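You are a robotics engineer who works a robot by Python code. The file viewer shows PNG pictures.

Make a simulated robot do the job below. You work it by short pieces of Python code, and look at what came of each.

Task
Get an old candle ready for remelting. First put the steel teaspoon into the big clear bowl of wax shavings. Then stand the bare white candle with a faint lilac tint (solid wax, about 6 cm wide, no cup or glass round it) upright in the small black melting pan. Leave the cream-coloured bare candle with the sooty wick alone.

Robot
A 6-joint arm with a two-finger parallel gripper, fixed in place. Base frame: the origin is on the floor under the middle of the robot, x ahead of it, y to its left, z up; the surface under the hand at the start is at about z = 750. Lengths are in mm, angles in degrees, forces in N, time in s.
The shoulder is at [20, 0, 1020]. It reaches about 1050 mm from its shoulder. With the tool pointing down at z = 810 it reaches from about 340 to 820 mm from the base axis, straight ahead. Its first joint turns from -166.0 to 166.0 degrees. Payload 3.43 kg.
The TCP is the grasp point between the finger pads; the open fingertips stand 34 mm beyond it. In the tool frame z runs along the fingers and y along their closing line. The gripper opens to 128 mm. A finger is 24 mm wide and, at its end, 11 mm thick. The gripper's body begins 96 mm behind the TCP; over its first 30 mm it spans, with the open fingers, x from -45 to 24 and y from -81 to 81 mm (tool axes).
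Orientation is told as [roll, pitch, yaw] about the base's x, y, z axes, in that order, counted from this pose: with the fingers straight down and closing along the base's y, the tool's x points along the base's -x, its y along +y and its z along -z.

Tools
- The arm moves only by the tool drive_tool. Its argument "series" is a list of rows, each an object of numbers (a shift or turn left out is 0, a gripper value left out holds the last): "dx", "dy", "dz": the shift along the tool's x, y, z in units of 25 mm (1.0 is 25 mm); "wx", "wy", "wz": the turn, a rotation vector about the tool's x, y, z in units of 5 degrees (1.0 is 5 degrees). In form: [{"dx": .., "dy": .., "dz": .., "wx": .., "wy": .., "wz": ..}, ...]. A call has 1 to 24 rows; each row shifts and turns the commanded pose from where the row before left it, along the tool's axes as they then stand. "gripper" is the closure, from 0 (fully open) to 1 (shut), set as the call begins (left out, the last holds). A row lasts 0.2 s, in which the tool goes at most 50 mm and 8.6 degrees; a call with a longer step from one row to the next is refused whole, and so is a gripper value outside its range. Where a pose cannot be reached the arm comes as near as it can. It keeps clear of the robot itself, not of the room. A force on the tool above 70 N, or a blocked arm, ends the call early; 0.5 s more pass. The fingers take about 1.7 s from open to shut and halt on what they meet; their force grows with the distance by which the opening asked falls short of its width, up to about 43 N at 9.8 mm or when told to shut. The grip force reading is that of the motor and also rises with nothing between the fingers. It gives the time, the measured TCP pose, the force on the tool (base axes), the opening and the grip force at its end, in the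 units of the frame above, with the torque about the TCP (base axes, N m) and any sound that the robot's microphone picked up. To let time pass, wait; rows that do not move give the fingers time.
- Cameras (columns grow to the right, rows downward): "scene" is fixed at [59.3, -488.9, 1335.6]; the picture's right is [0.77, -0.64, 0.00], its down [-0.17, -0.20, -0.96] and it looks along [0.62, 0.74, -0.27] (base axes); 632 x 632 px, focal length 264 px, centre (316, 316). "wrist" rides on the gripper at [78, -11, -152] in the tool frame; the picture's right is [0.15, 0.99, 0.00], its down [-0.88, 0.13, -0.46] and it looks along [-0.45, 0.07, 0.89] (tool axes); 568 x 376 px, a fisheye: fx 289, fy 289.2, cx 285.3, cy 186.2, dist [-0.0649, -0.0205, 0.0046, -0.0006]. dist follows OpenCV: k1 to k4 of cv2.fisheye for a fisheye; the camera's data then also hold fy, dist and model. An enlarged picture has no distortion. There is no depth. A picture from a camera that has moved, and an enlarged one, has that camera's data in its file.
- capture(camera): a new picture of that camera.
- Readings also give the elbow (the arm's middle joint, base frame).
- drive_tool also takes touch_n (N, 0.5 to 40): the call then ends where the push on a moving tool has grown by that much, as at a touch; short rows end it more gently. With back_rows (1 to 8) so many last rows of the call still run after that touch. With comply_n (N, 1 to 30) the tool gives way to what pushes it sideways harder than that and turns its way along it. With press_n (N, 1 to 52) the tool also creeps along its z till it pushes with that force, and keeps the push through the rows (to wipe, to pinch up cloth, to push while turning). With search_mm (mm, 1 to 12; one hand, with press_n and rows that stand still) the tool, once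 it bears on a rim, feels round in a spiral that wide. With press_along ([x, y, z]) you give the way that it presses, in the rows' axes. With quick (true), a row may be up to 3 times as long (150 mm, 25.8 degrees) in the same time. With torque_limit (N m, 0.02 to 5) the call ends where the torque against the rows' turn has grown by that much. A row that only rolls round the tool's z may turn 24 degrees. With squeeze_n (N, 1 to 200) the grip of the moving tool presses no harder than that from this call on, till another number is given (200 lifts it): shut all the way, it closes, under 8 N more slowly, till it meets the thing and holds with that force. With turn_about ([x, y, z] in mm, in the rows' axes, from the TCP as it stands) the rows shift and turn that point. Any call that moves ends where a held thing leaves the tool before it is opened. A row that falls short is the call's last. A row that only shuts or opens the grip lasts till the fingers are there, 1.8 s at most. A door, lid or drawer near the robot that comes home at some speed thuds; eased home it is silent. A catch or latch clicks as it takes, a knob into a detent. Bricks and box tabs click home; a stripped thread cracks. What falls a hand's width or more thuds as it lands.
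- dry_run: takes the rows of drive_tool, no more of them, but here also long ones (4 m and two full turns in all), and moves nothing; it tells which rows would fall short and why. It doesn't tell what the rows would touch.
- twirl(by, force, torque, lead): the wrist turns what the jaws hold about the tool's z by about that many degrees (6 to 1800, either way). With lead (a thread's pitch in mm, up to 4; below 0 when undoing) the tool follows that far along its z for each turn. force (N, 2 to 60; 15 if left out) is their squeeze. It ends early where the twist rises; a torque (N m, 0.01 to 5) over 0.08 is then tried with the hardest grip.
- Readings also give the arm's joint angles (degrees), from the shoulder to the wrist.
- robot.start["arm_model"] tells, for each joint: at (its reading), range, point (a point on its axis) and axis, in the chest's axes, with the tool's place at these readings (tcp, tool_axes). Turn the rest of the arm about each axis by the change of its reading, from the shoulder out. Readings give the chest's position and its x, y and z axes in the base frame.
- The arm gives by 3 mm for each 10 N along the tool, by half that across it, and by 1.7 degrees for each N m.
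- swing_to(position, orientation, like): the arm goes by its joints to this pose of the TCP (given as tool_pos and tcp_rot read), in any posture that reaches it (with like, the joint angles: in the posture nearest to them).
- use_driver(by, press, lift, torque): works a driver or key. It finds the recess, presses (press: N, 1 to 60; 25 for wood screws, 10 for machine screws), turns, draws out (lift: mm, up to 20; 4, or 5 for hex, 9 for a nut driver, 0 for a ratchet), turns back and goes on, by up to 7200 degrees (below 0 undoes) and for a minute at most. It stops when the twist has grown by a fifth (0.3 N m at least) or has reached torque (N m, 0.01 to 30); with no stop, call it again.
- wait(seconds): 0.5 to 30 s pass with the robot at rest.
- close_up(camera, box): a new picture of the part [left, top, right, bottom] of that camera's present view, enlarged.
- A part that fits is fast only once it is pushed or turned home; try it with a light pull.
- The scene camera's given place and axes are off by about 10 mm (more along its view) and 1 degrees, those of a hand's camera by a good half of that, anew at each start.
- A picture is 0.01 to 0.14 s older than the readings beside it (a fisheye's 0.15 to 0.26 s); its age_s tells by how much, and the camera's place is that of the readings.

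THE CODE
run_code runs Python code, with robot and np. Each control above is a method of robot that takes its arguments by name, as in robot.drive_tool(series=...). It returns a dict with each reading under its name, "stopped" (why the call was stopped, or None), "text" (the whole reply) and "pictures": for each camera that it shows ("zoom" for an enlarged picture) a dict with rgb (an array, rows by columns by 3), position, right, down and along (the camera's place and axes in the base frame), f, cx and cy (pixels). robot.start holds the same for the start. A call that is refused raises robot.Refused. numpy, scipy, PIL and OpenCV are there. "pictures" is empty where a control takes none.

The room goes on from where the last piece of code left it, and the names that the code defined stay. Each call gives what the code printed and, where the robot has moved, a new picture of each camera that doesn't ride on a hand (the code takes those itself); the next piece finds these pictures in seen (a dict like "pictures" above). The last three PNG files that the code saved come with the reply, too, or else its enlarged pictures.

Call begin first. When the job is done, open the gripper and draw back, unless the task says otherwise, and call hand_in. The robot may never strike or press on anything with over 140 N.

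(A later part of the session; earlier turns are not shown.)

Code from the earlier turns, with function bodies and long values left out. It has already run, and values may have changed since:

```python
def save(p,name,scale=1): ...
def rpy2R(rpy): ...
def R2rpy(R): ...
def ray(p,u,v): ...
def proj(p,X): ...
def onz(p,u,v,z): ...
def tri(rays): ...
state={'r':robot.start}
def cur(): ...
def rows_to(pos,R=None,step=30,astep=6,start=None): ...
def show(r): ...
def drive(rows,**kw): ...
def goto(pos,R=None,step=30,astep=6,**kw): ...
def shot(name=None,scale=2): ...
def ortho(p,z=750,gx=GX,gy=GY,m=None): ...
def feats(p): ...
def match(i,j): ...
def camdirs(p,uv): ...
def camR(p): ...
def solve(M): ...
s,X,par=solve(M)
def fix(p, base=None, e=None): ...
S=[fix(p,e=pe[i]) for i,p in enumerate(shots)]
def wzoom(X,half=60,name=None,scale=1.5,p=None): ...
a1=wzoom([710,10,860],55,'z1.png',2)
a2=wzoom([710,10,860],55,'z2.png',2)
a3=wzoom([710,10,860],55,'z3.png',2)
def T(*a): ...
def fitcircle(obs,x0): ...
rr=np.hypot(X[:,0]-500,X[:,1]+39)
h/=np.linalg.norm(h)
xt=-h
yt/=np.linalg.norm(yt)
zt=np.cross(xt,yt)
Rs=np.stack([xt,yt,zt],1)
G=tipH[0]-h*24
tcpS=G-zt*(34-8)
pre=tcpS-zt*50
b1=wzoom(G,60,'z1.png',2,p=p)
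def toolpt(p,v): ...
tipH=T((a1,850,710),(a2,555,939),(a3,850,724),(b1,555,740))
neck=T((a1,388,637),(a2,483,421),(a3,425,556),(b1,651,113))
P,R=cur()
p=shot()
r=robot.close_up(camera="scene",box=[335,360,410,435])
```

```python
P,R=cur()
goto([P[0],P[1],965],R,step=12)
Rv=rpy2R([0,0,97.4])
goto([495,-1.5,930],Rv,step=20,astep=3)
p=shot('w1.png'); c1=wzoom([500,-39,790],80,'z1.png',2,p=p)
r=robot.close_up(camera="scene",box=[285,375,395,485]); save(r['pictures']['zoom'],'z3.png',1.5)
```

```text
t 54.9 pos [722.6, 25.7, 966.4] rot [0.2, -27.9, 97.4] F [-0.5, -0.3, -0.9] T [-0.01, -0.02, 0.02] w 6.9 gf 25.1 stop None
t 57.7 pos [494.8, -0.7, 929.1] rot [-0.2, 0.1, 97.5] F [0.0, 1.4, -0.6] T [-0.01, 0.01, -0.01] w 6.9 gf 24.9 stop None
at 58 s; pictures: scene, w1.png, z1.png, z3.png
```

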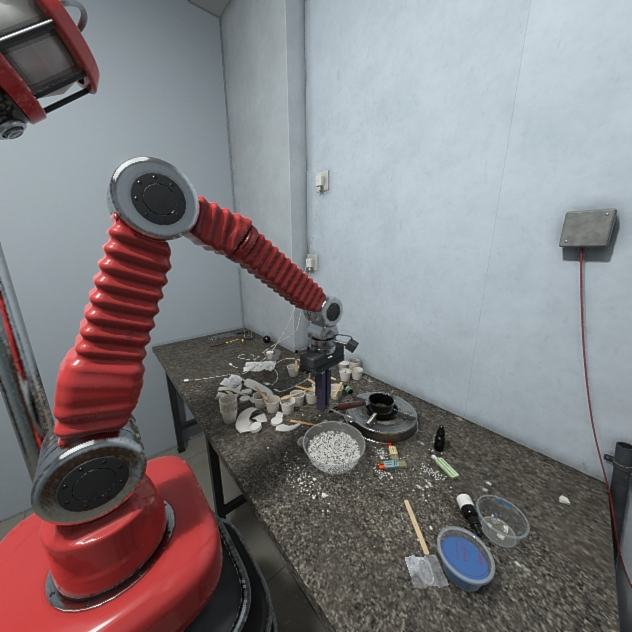

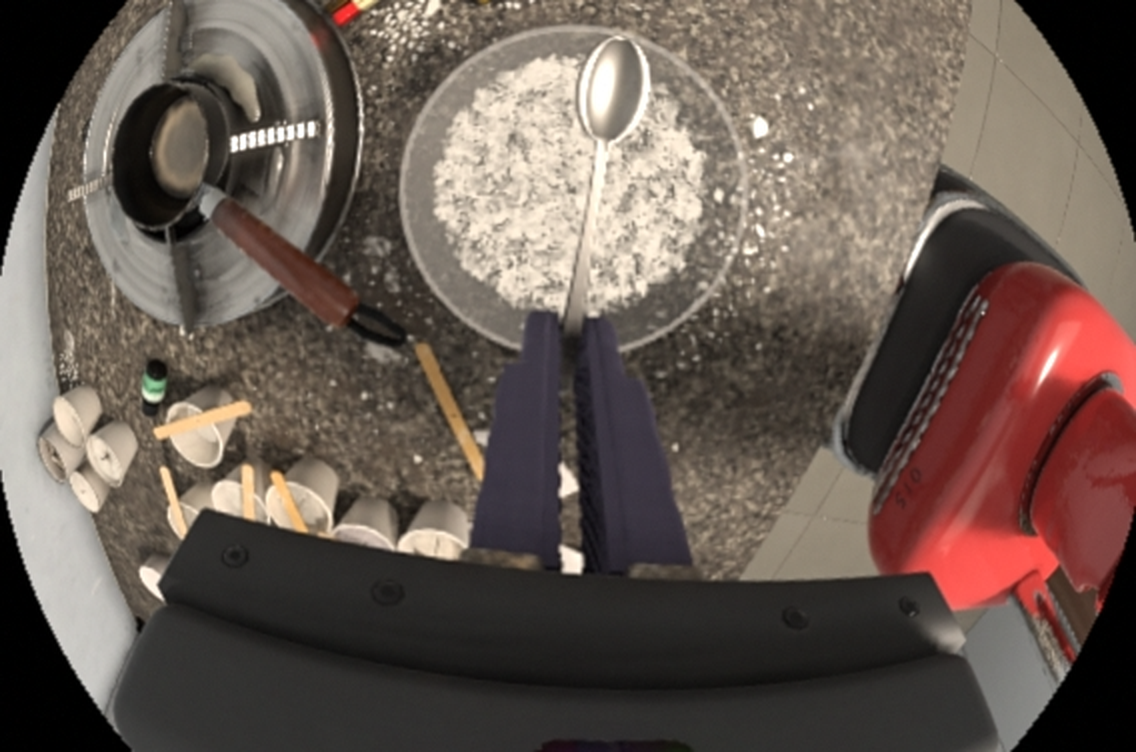

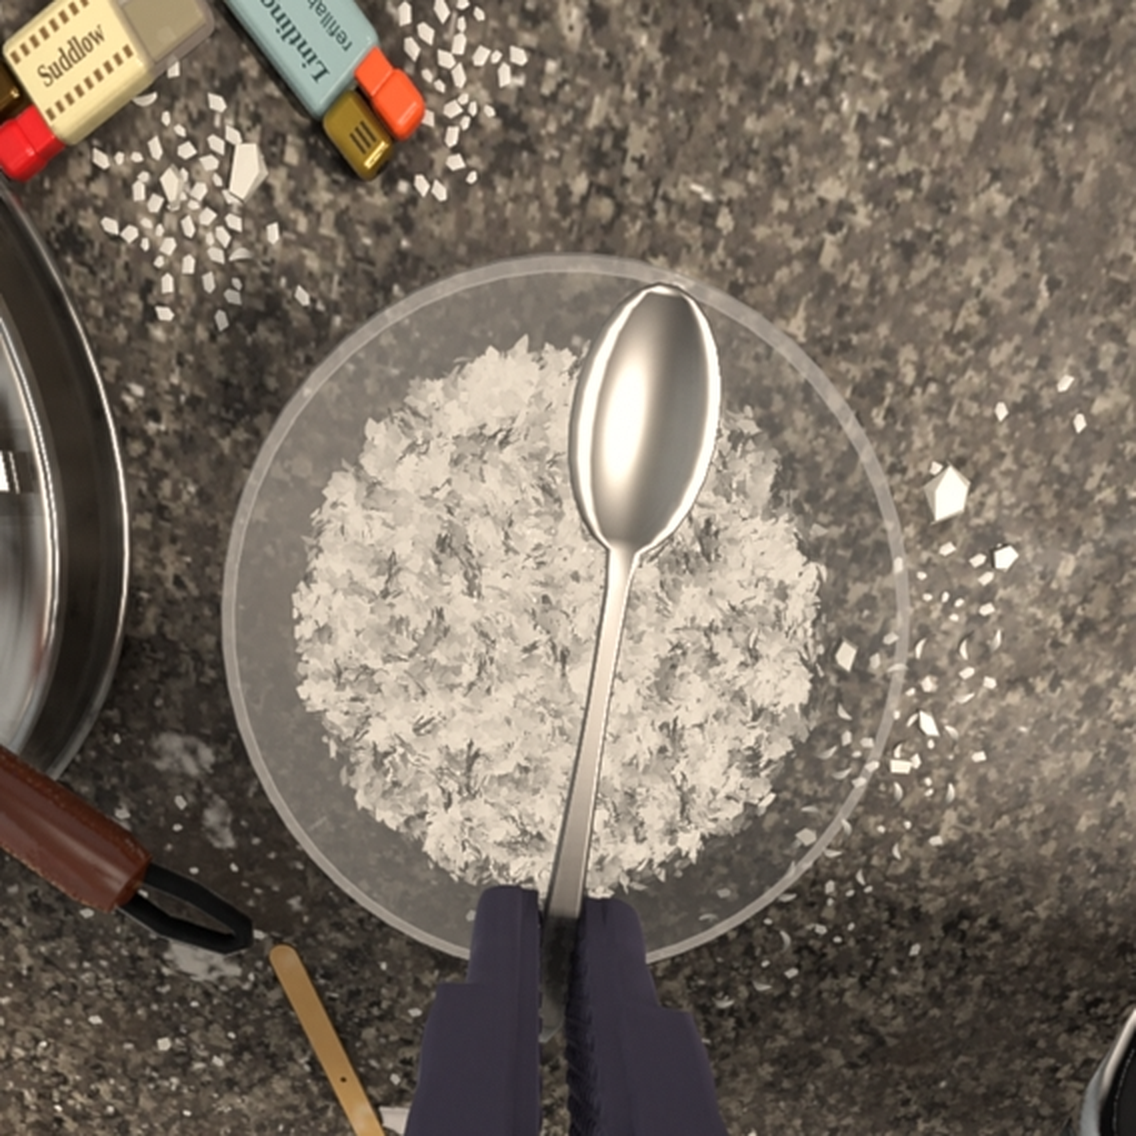

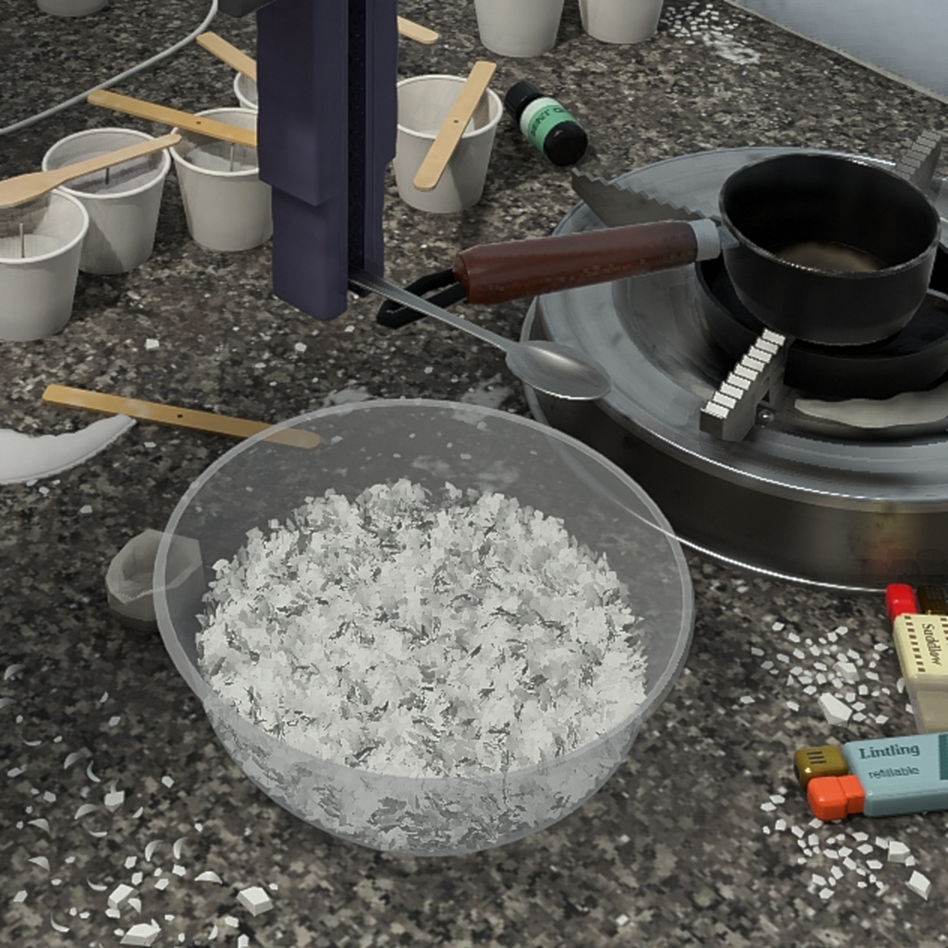

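```python
bowl=fitcircle([(S[3],[(550,90),(680,221),(803,100),(600,187),(760,190)],2),(S[5],[(716,225),(820,104),(925,210),(815,337)],2),(S[8],[(200,240),(295,145),(402,260)],2),(c1,[(222,610),(570,254),(910,610),(325,860),(810,860),(325,360)],2)],[500,-40,820,90]); print('bowl',bowl)
print([onz(c1,u/2,v/2,784) for u,v in [(295,610),(822,600),(530,345),(600,890)]])
goto([495,-1.5,850],Rv,step=15)
p=shot('w1.png')
r=goto([495,-1.5,816],Rv,step=2,touch_n=2.0)
p=shot(); c2=wzoom([500,-39,790],100,'z1.png',2,p=p); show(state['r'])
r=robot.close_up(camera="scene",box=[295,405,375,485]); save(r['pictures']['zoom'],'z3.png',1.5)
```

```text
bowl (array([499.96, -39.03, 808.67,  85.71]), np.float64(2.647154306913805))
[array([573.48, -27.85, 784.  ]), array([436.69, -70.13, 784.  ]), array([ 528.74, -104.73,  784.  ]), array([469.81,  26.75, 784.  ])]
t 59.9 pos [496.5, 0.6, 848.2] rot [-0.2, 0.0, 97.5] F [0.8, 0.4, -0.5] T [0.03, 0.02, 0.0] w 6.9 gf 25.4 stop None
t 64.1 pos [493.7, -2.7, 817.9] rot [0.0, 0.2, 97.0] F [0.3, 0.4, 0.0] T [0.01, 0.02, -0.04] w 6.9 gf 25.7 stop None
t 64.7 pos [493.6, -2.7, 817.7] rot [-0.1, 0.2, 97.0] F [0.3, 0.1, 0.0] T [0.03, 0.0, -0.01] w 6.9 gf 25.1 stop None
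at 66 s; pictures: scene, w1.png, z1.png, z3.png
```

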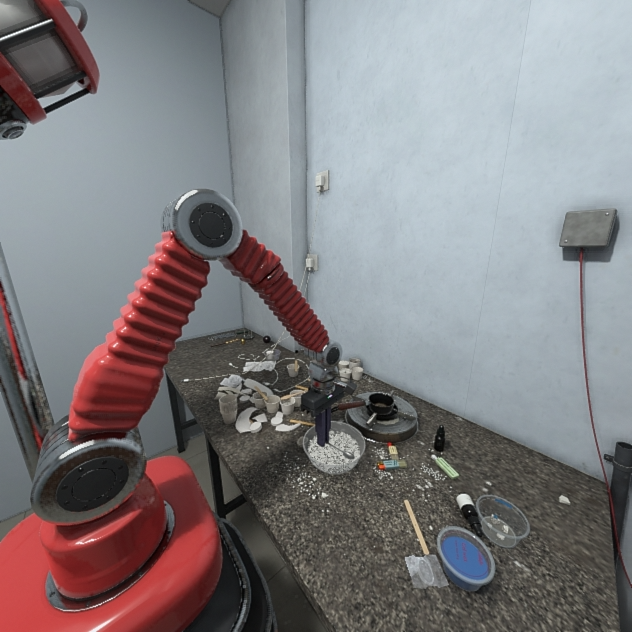

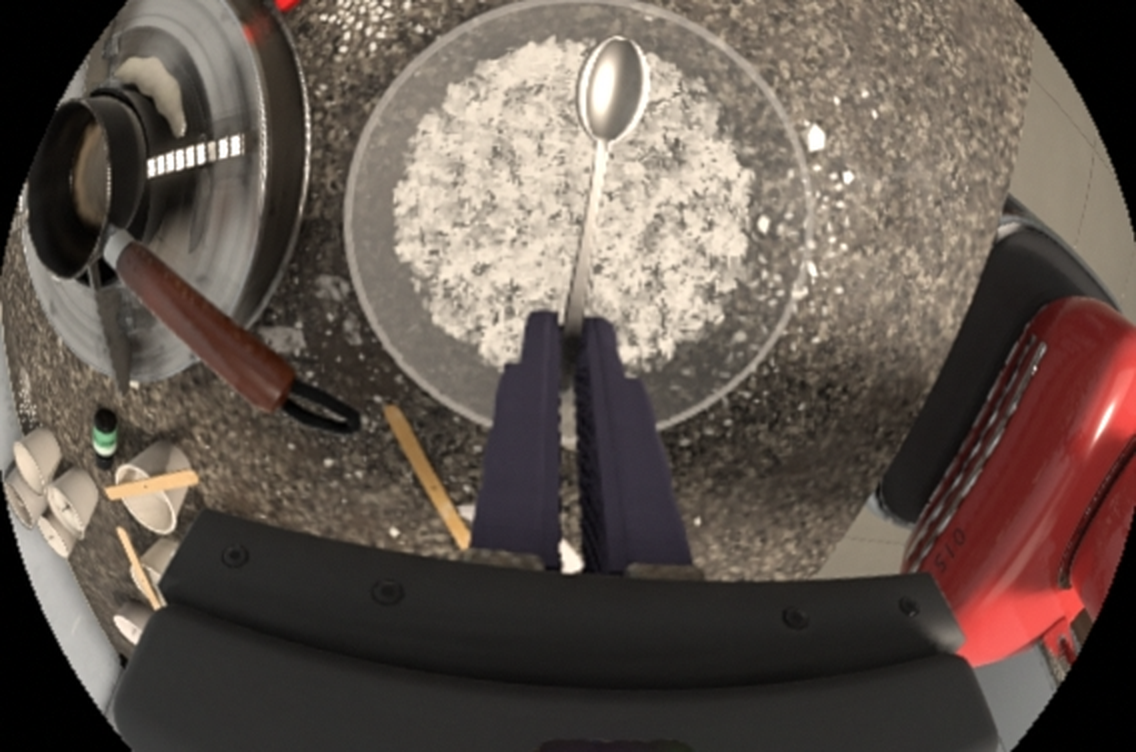

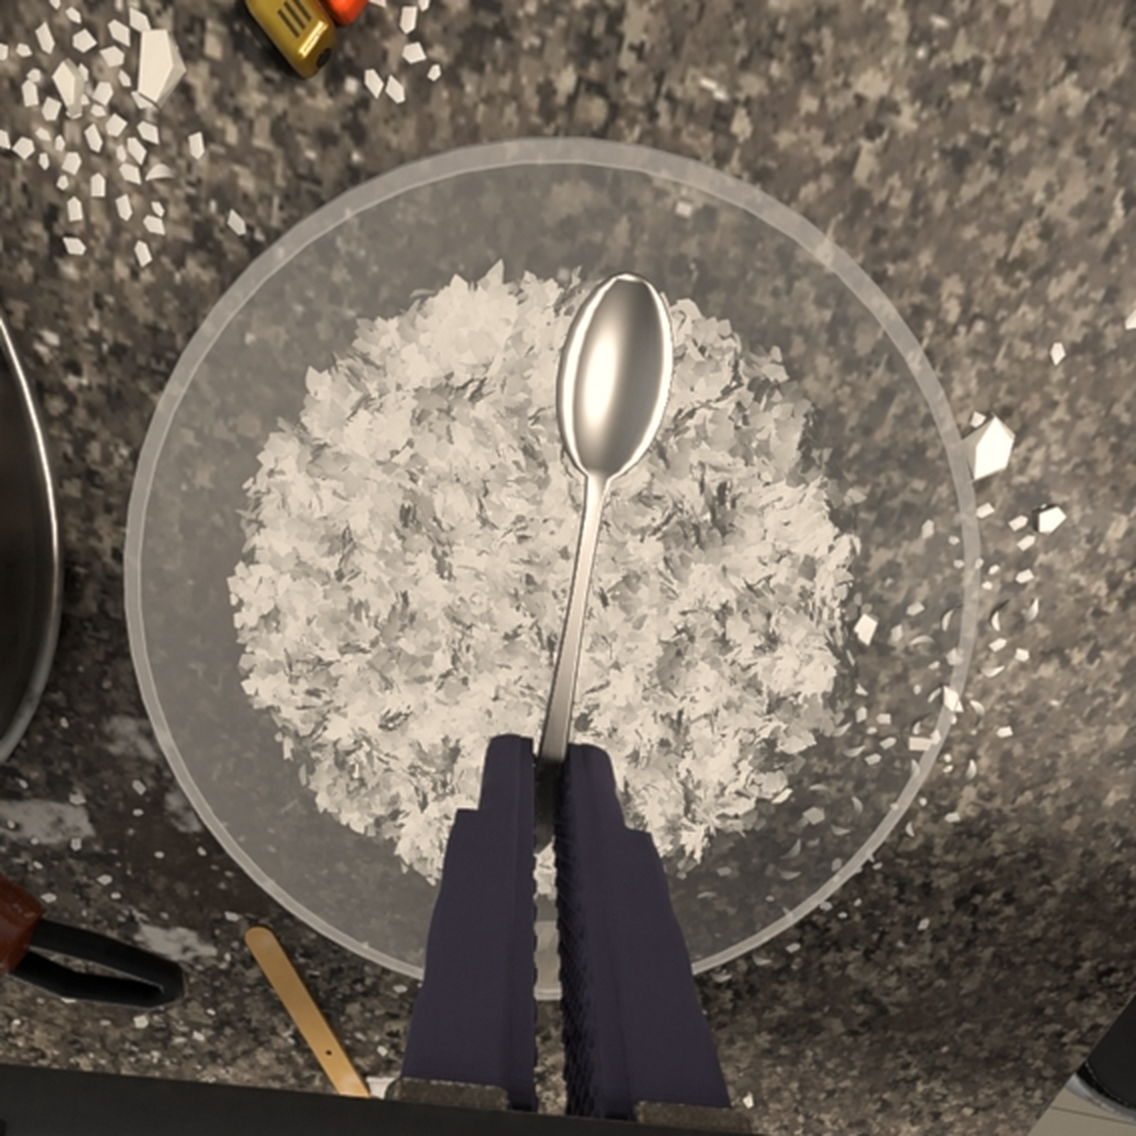

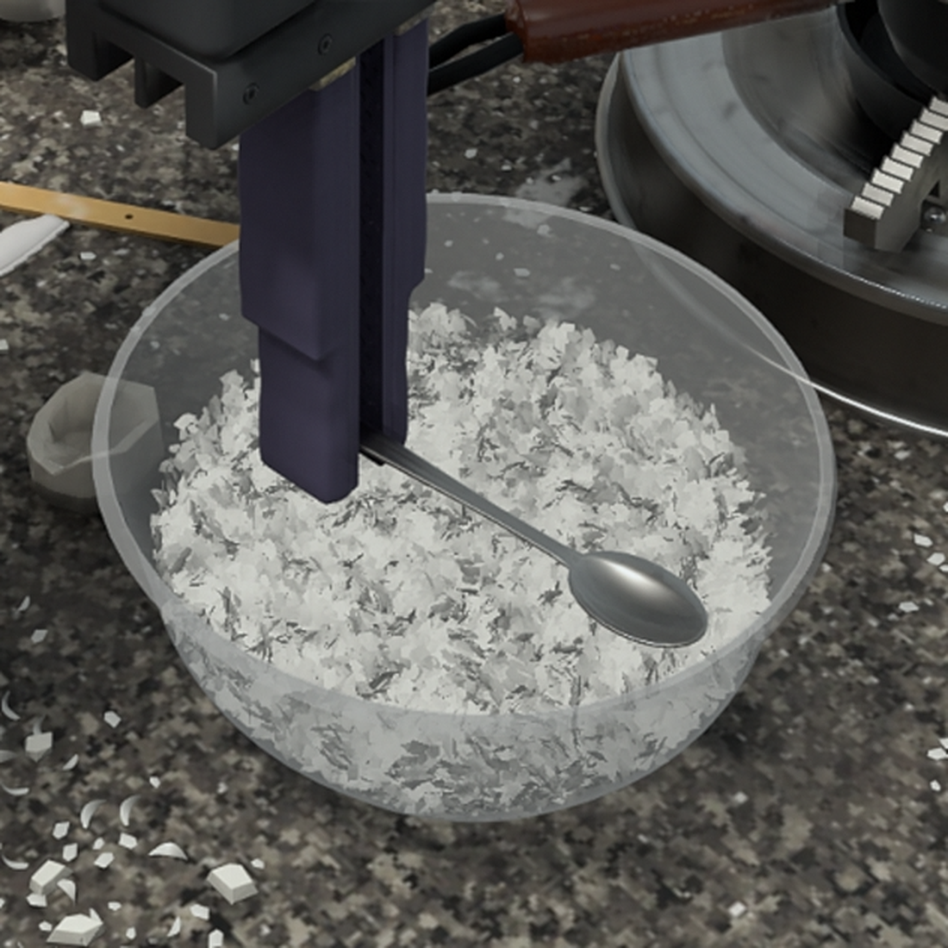

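```python
r=goto([495,1,817],Rv,step=2,touch_n=2.0)
r=drive([dict(dz=1/25)]*9,touch_n=2.0); print(r['text'])
p=shot(); c2=wzoom([500,-39,790],100,'z1.png',1.5,p=p); show(state['r'])
r=robot.close_up(camera="scene",box=[295,405,375,485]); save(r['pictures']['zoom'],'z3.png',1.5)
```

```text
t 69.2 pos [495.3, -0.0, 816.1] rot [0.2, -0.2, 97.4] F [0.8, 0.1, 0.8] T [0.01, 0.01, 0.0] w 6.9 gf 25.4 stop None
t 71.2 pos [494.6, 2.7, 811.7] rot [0.2, -0.2, 97.4] F [-0.1, -0.7, 2.3] T [-0.03, -0.01, -0.03] w 6.9 gf 25.1 stop stopped in row 7: the force on the tool changed by as much as was asked; the commanded pose now lies on the row's line, as far along as the tool got
clock: 71.2
tool_pos: [494.6, 2.7, 811.7]
tcp_rot: [0.2, -0.2, 97.4]
wrist_force: [-0.1, -0.7, 2.3]
wrist_torque: [-0.03, -0.01, -0.03]
grip_width: 6.9
grip_force: 25.1
joint angles: [-0.1, 25.0, 0.0, 118.5, 0.3, 36.7, -97.6]
elbow: [224.9, -0.3, 1362.8]
joints allow a turn about the tool's z of: [270.0, -70.0]
chest position: [0.4, 0.7, 1018.1]
chest axes: [[1.0, 0.0, -0.0003], [0.0, 1.0, 0.0], [0.0003, 0.0, 1.0]]
stopped in row 7: the force on the tool changed by as much as was asked; the commanded pose now lies on the row's line, as far along as the tool got
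t 71.8 pos [494.6, 2.7, 811.7] rot [0.2, -0.2, 97.4] F [0.6, 0.0, 2.7] T [0.04, -0.02, -0.01] w 6.9 gf 25.3 stop None
at 72 s; pictures: scene, z1.png, z3.png
```

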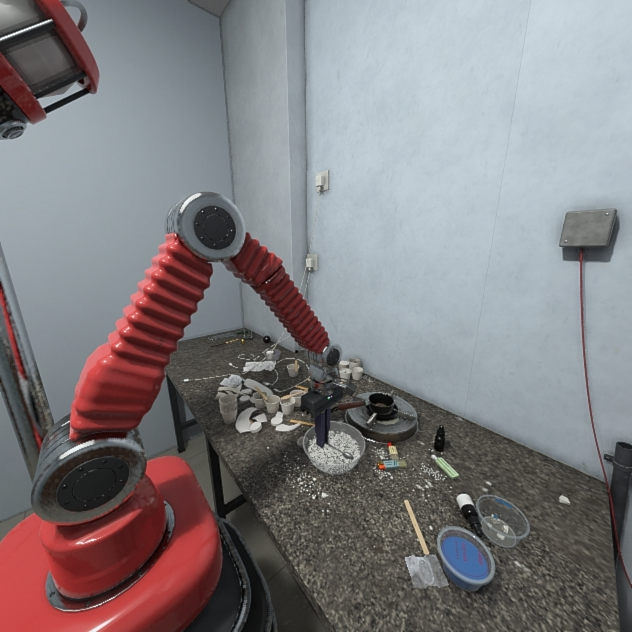

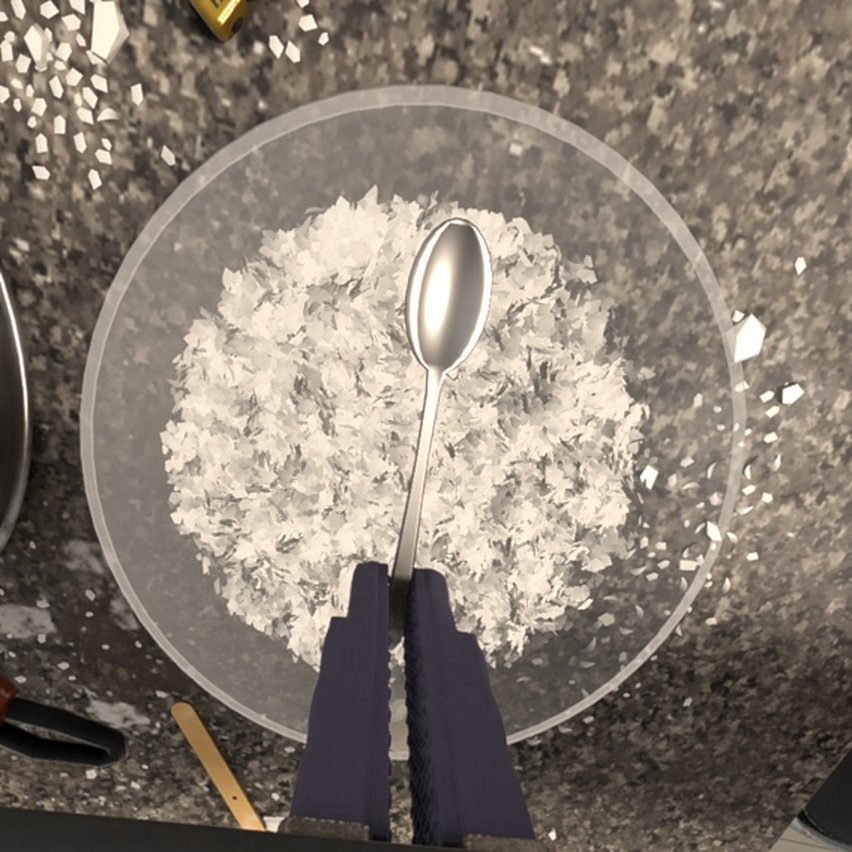

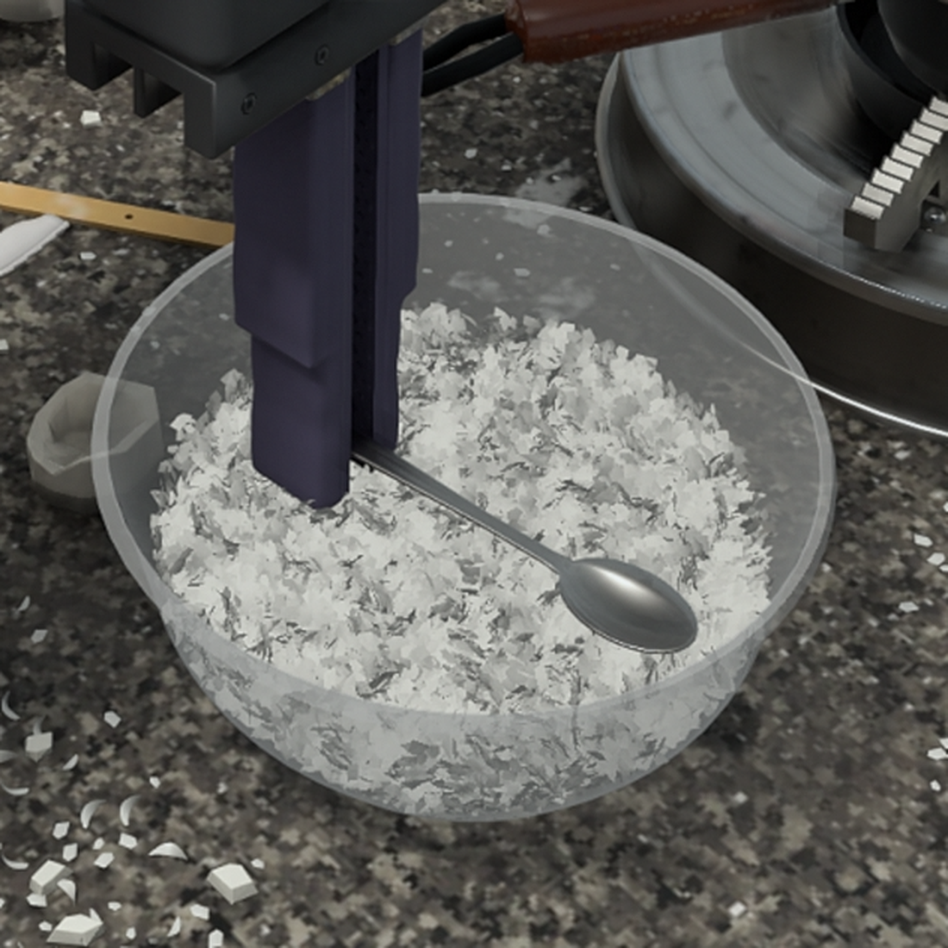

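```python
drive([dict(dz=-2/25)])
drive([{}]*5,gripper=0.82)
P,R=cur()
goto([P[0],P[1],850],R,step=8)
goto([P[0],P[1],980],R,step=25)
p=shot(); c3=wzoom([500,-39,790],70,'z1.png',1.5,p=p); show(state['r'])
r=robot.close_up(camera="scene",box=[295,405,375,485]); save(r['pictures']['zoom'],'z3.png',1.5)
```

```text
t 75.1 pos [495.1, 1.9, 813.2] rot [0.2, -0.2, 97.4] F [-0.1, 0.8, 0.1] T [0.02, -0.03, -0.02] w 6.9 gf 25.8 stop None
t 76.8 pos [494.7, 2.7, 814.5] rot [0.2, -0.2, 97.4] F [-0.1, -0.2, 1.5] T [0.02, 0.0, 0.01] w 22.9 gf 0.1 stop None
t 78.2 pos [494.3, 1.1, 849.2] rot [0.2, -0.2, 97.4] F [0.0, 0.5, 0.4] T [-0.01, -0.01, 0.0] w 22.9 gf 0.0 stop None
t 79.9 pos [496.9, 3.3, 981.8] rot [0.2, -0.2, 97.4] F [0.5, 0.2, -0.7] T [-0.01, -0.01, -0.01] w 22.9 gf 0.0 stop None
t 80.5 pos [496.9, 3.2, 981.4] rot [0.2, -0.2, 97.4] F [0.1, 0.0, 0.4] T [0.02, -0.02, 0.01] w 22.9 gf 0.0 stop None
at 80 s; pictures: scene, z1.png, z3.png
```

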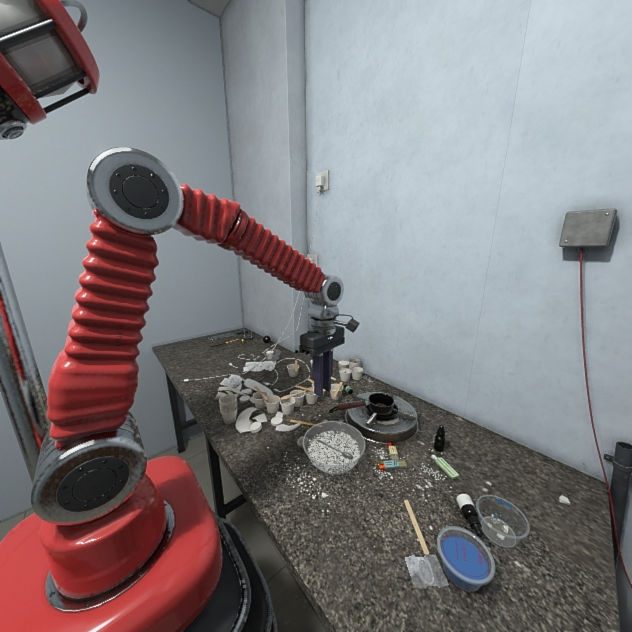

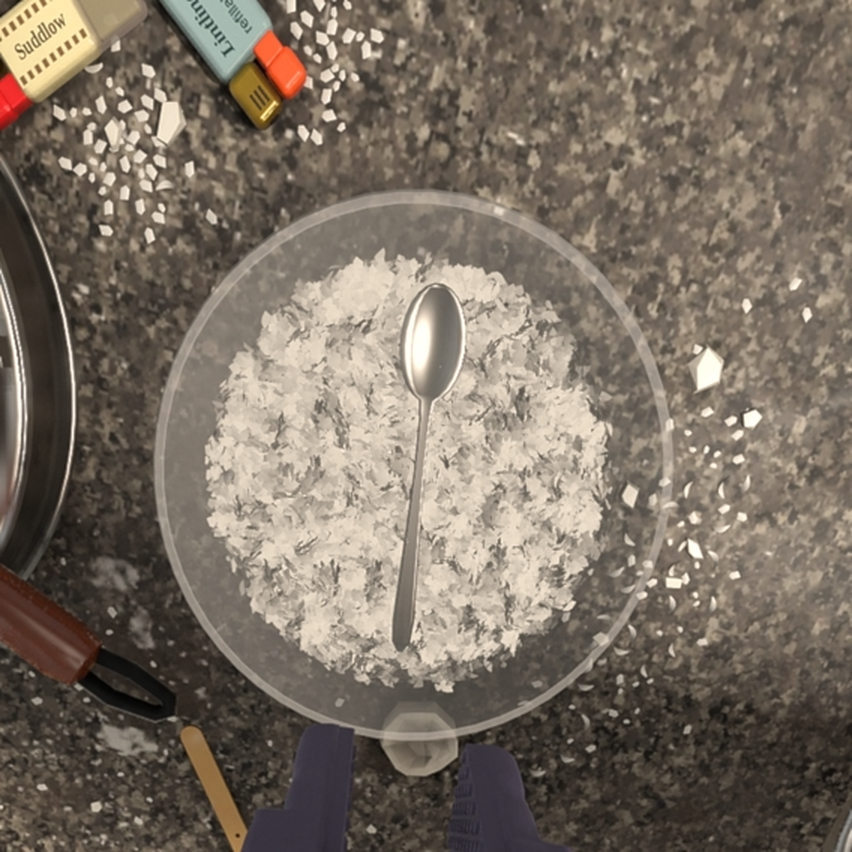

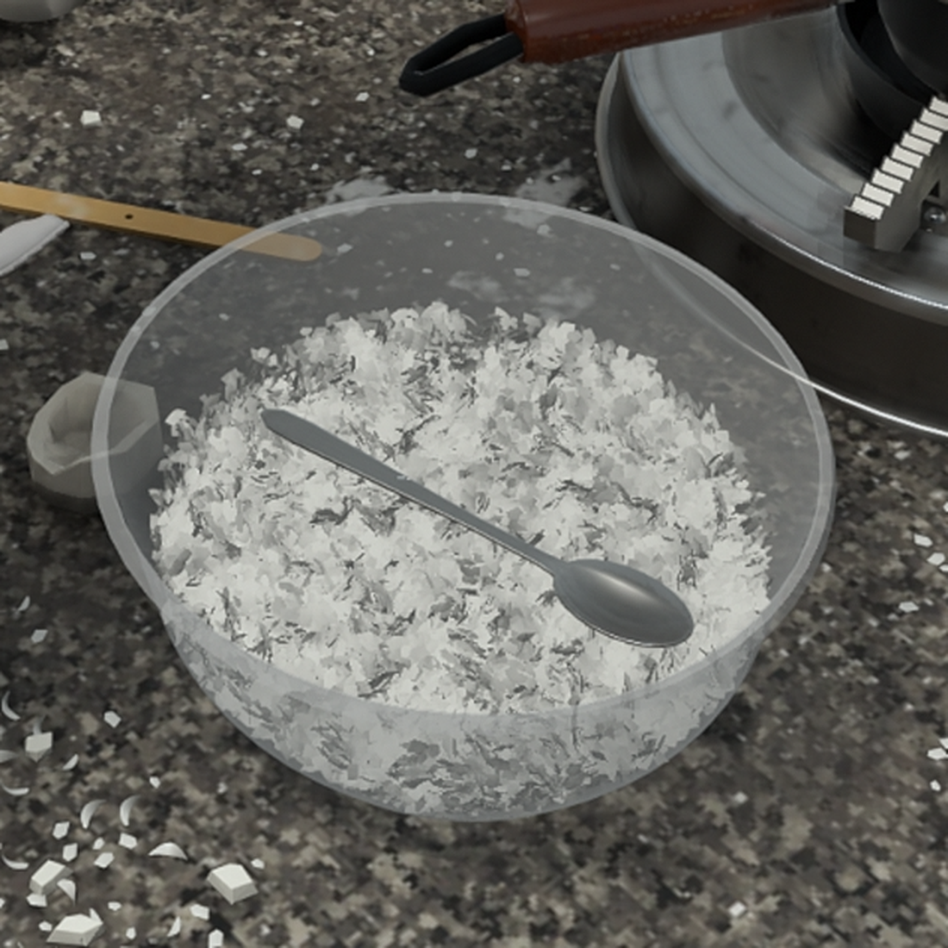

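```python
print(tri([ray(S[10],972/2,436/2),ray(S[1],917/2,479/2),ray(S[2],986/2,439/2),ray(S[3],970/2,507/2)]))
goto([600,200,1020],rpy2R([0,-10,40]),gripper=0.0)
goto([700,290,990],rpy2R([0,-25,25]))
p=shot('w1.png'); d1=wzoom([830,390,785],50,'z1.png',2,p=p); d1b=wzoom([880,300,785],70,'z2.png',2,p=p)
```

```text
(array([841.44, 448.51, 777.  ]), [2.7, 1.5, 1.9, 0.6])
t 83.1 pos [597.4, 200.6, 1019.4] rot [-0.2, -10.0, 40.0] F [0.2, -0.2, -1.1] T [0.0, 0.03, 0.0] w 127.7 gf 0.0 stop None
t 85.2 pos [699.5, 286.6, 985.7] rot [0.1, -24.9, 25.0] F [0.3, 0.2, 0.3] T [-0.02, -0.02, -0.01] w 127.7 gf 0.0 stop None
at 86 s; pictures: scene, w1.png, z1.png, z2.png
```

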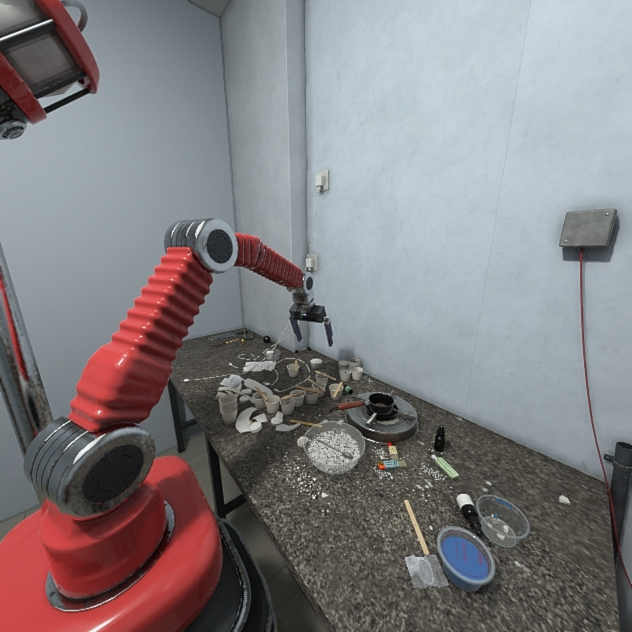

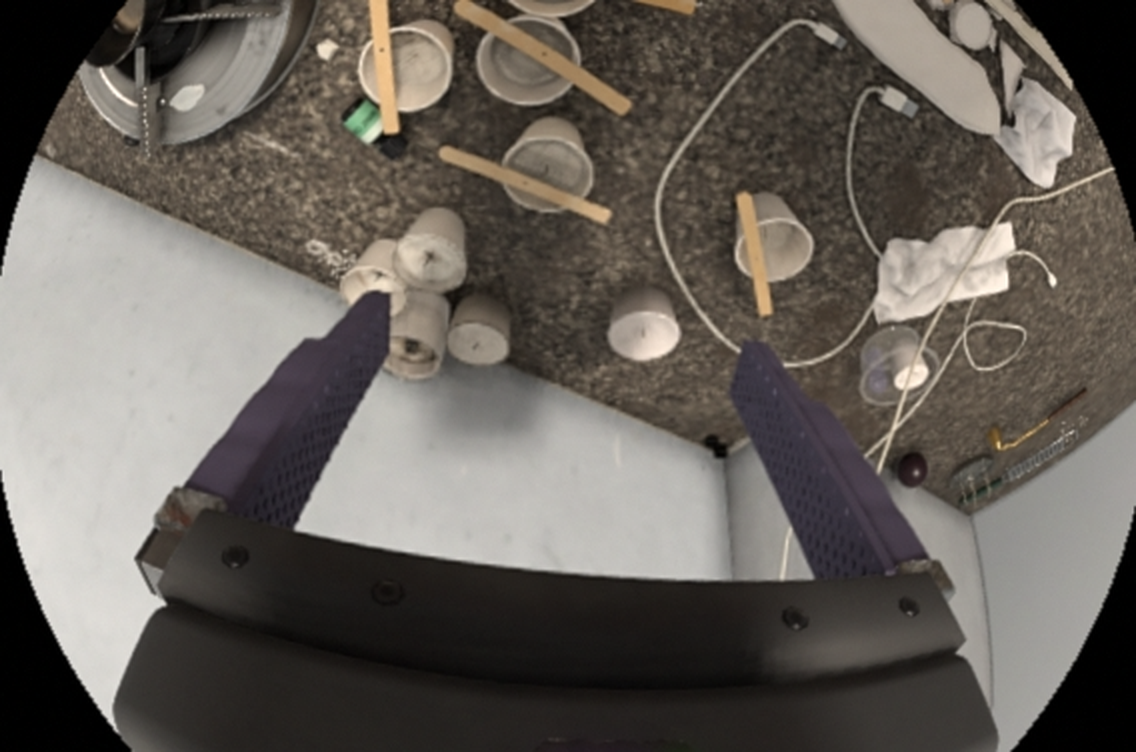

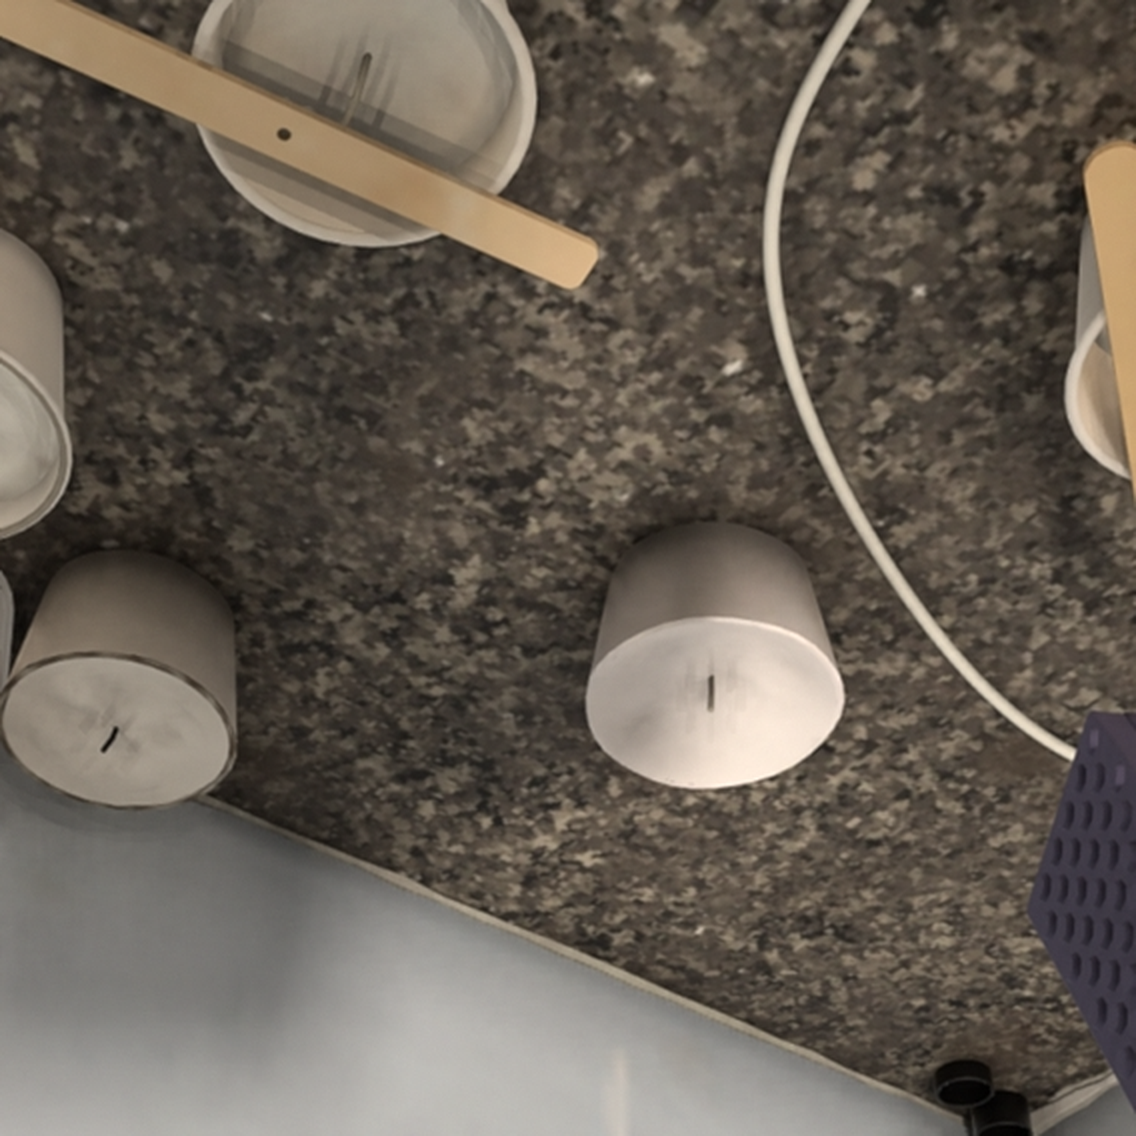

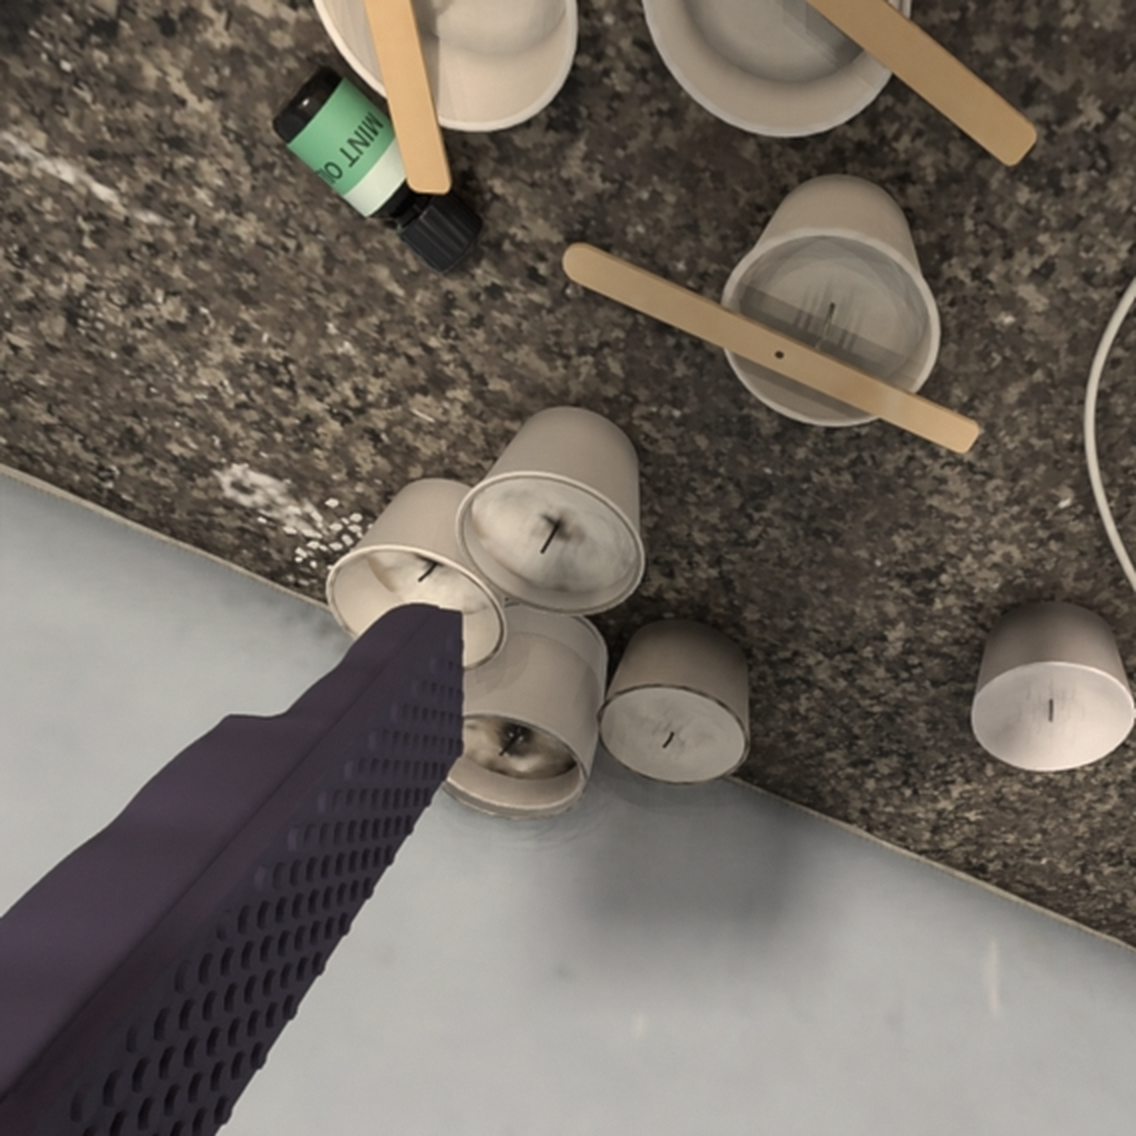

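```python
goto([770,400,930],rpy2R([0,-22,28]))
p=shot('w1.png'); d2=wzoom([841,448,775],40,'z1.png',2,p=p)
r=robot.close_up(camera="scene",box=[260,250,380,390]); save(r['pictures']['zoom'],'z3.png',1.5)
for pitch in [-15,-20,-25,-30,-35,-40]:
    Rg=rpy2R([0,pitch,28.6]); tip=np.array([841,448,776.]); tcp=tip-Rg[:,2]*30
    print(pitch,tcp,robot.dry_run(series=rows_to(tcp,Rg,step=400,astep=60))['text'])
```

```text
t 87.2 pos [772.2, 402.2, 930.6] rot [0.1, -22.0, 28.2] F [0.4, 0.1, 1.4] T [-0.01, 0.01, 0.02] w 127.7 gf 0.0 stop None
-15 [834.18 444.28 804.98] would fall short: row 1 (row 1: the arm is stretched; short by 87.0 mm and 4.0 degrees; no clear posture reaches the last pose from here)
-20 [831.99 443.09 804.19] would fall short: row 1 (row 1: the arm is stretched; short by 66.0 mm and 1.0 degrees; no clear posture reaches the last pose from here; it does with the tool turned by [14.0, -26.0, 0.0] degrees about the base axes)
-25 [829.87 441.93 803.19] would fall short: row 1 (row 1: the arm is stretched; short by 27.0 mm and 0.0 degrees; no clear posture reaches the last pose from here; it does with the tool turned by [14.0, -26.0, 0.0] degrees about the base axes)
-30 [827.83 440.82 801.98] every row is in reach
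-35 [825.89 439.76 800.57] every row is in reach
-40 [824.07 438.77 798.98] every row is in reach
at 88 s; pictures: scene, w1.png, z1.png, z3.png
```

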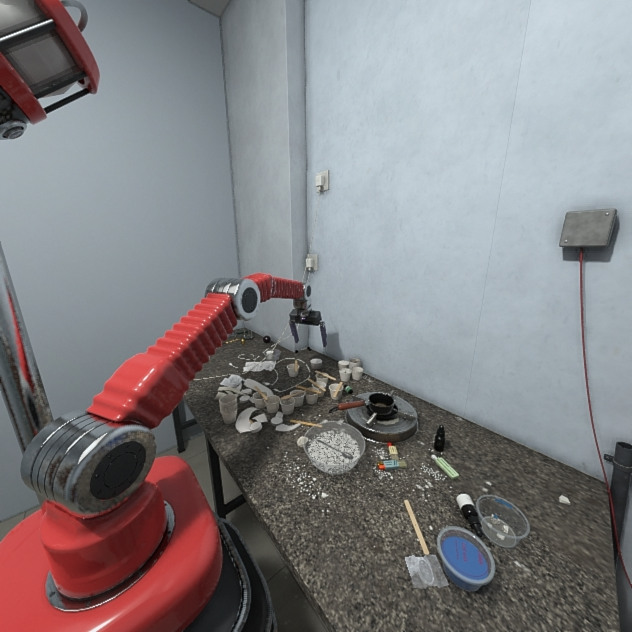

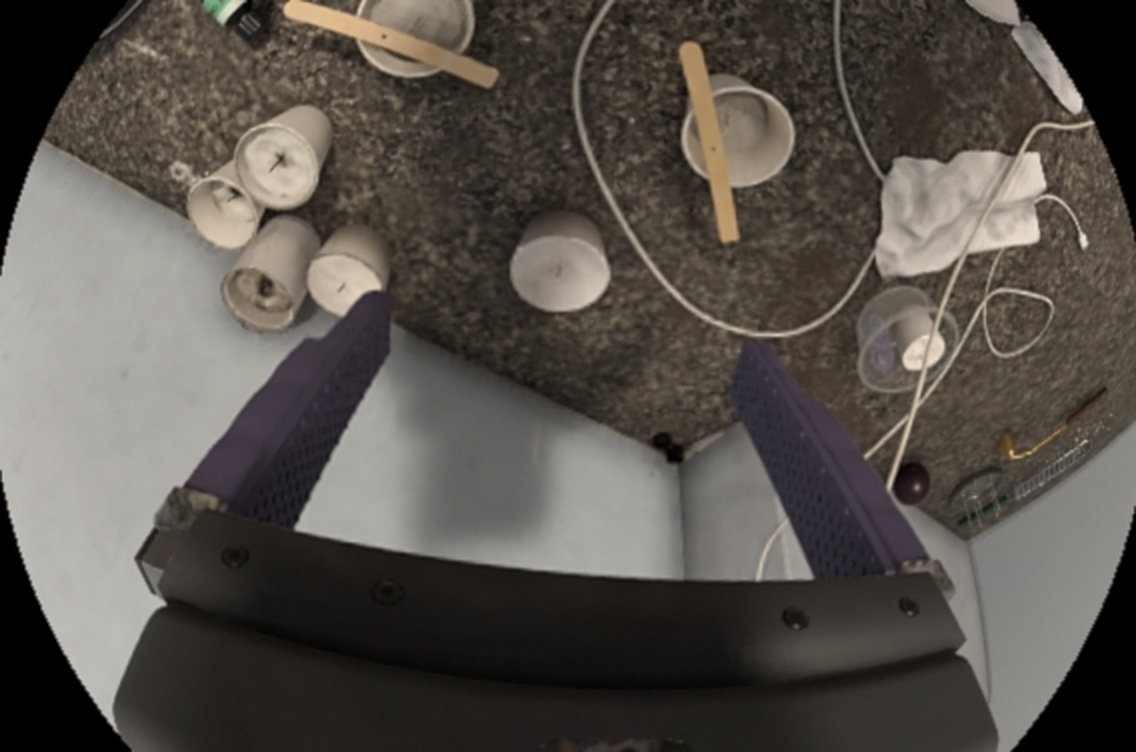

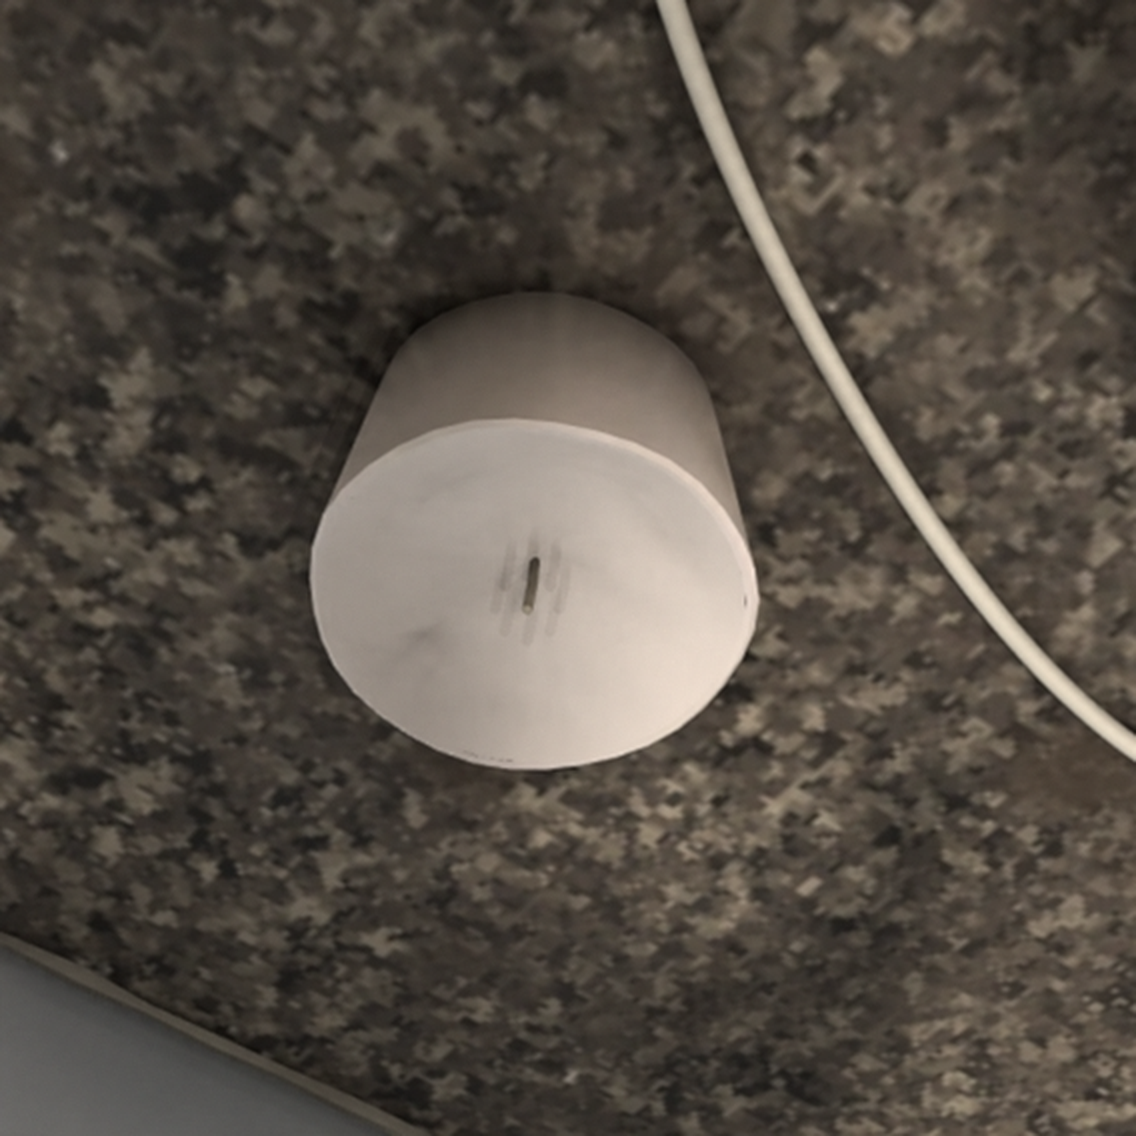

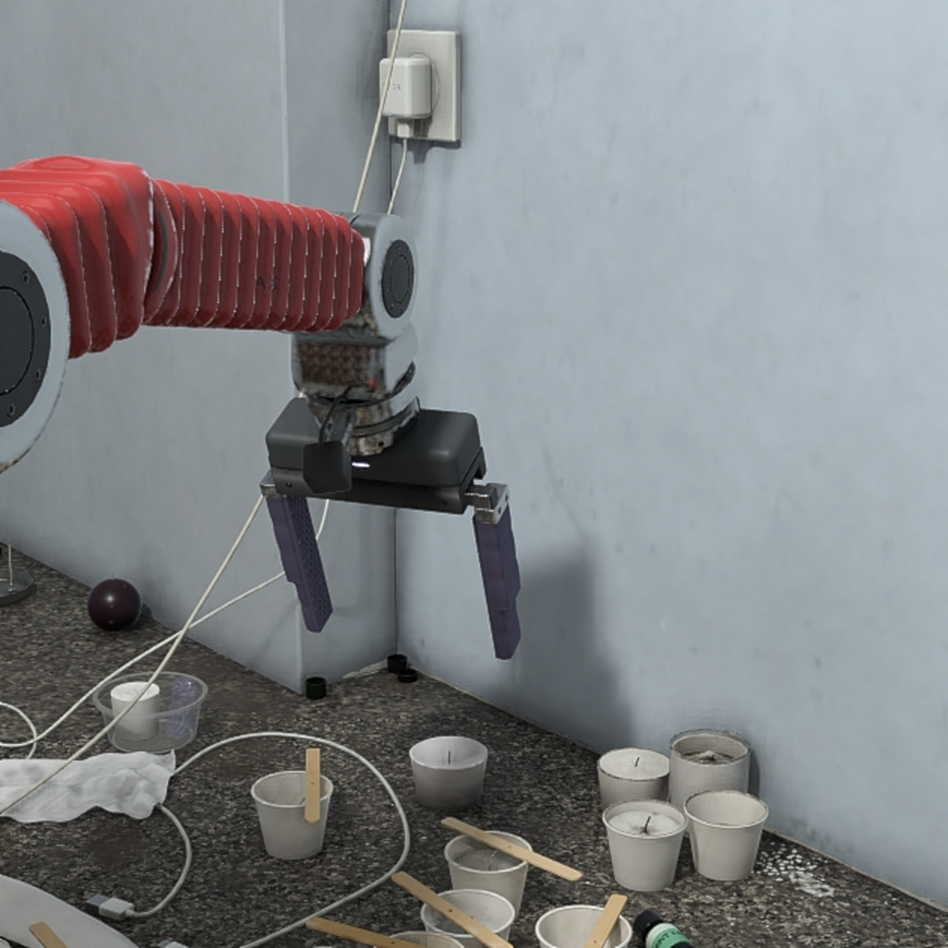

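```python
goto([800,420,900],rpy2R([0,-30,-10]))
p=shot('w1.png'); d3=wzoom([841,448,775],45,'z1.png',2,p=p)
```

```text
t 89.6 pos [797.9, 418.7, 901.7] rot [-0.1, -30.1, -10.2] F [-1.6, -0.7, 0.5] T [-0.01, 0.0, 0.02] w 127.7 gf 0.1 stop None
at 90 s; pictures: scene, w1.png, z1.png
```

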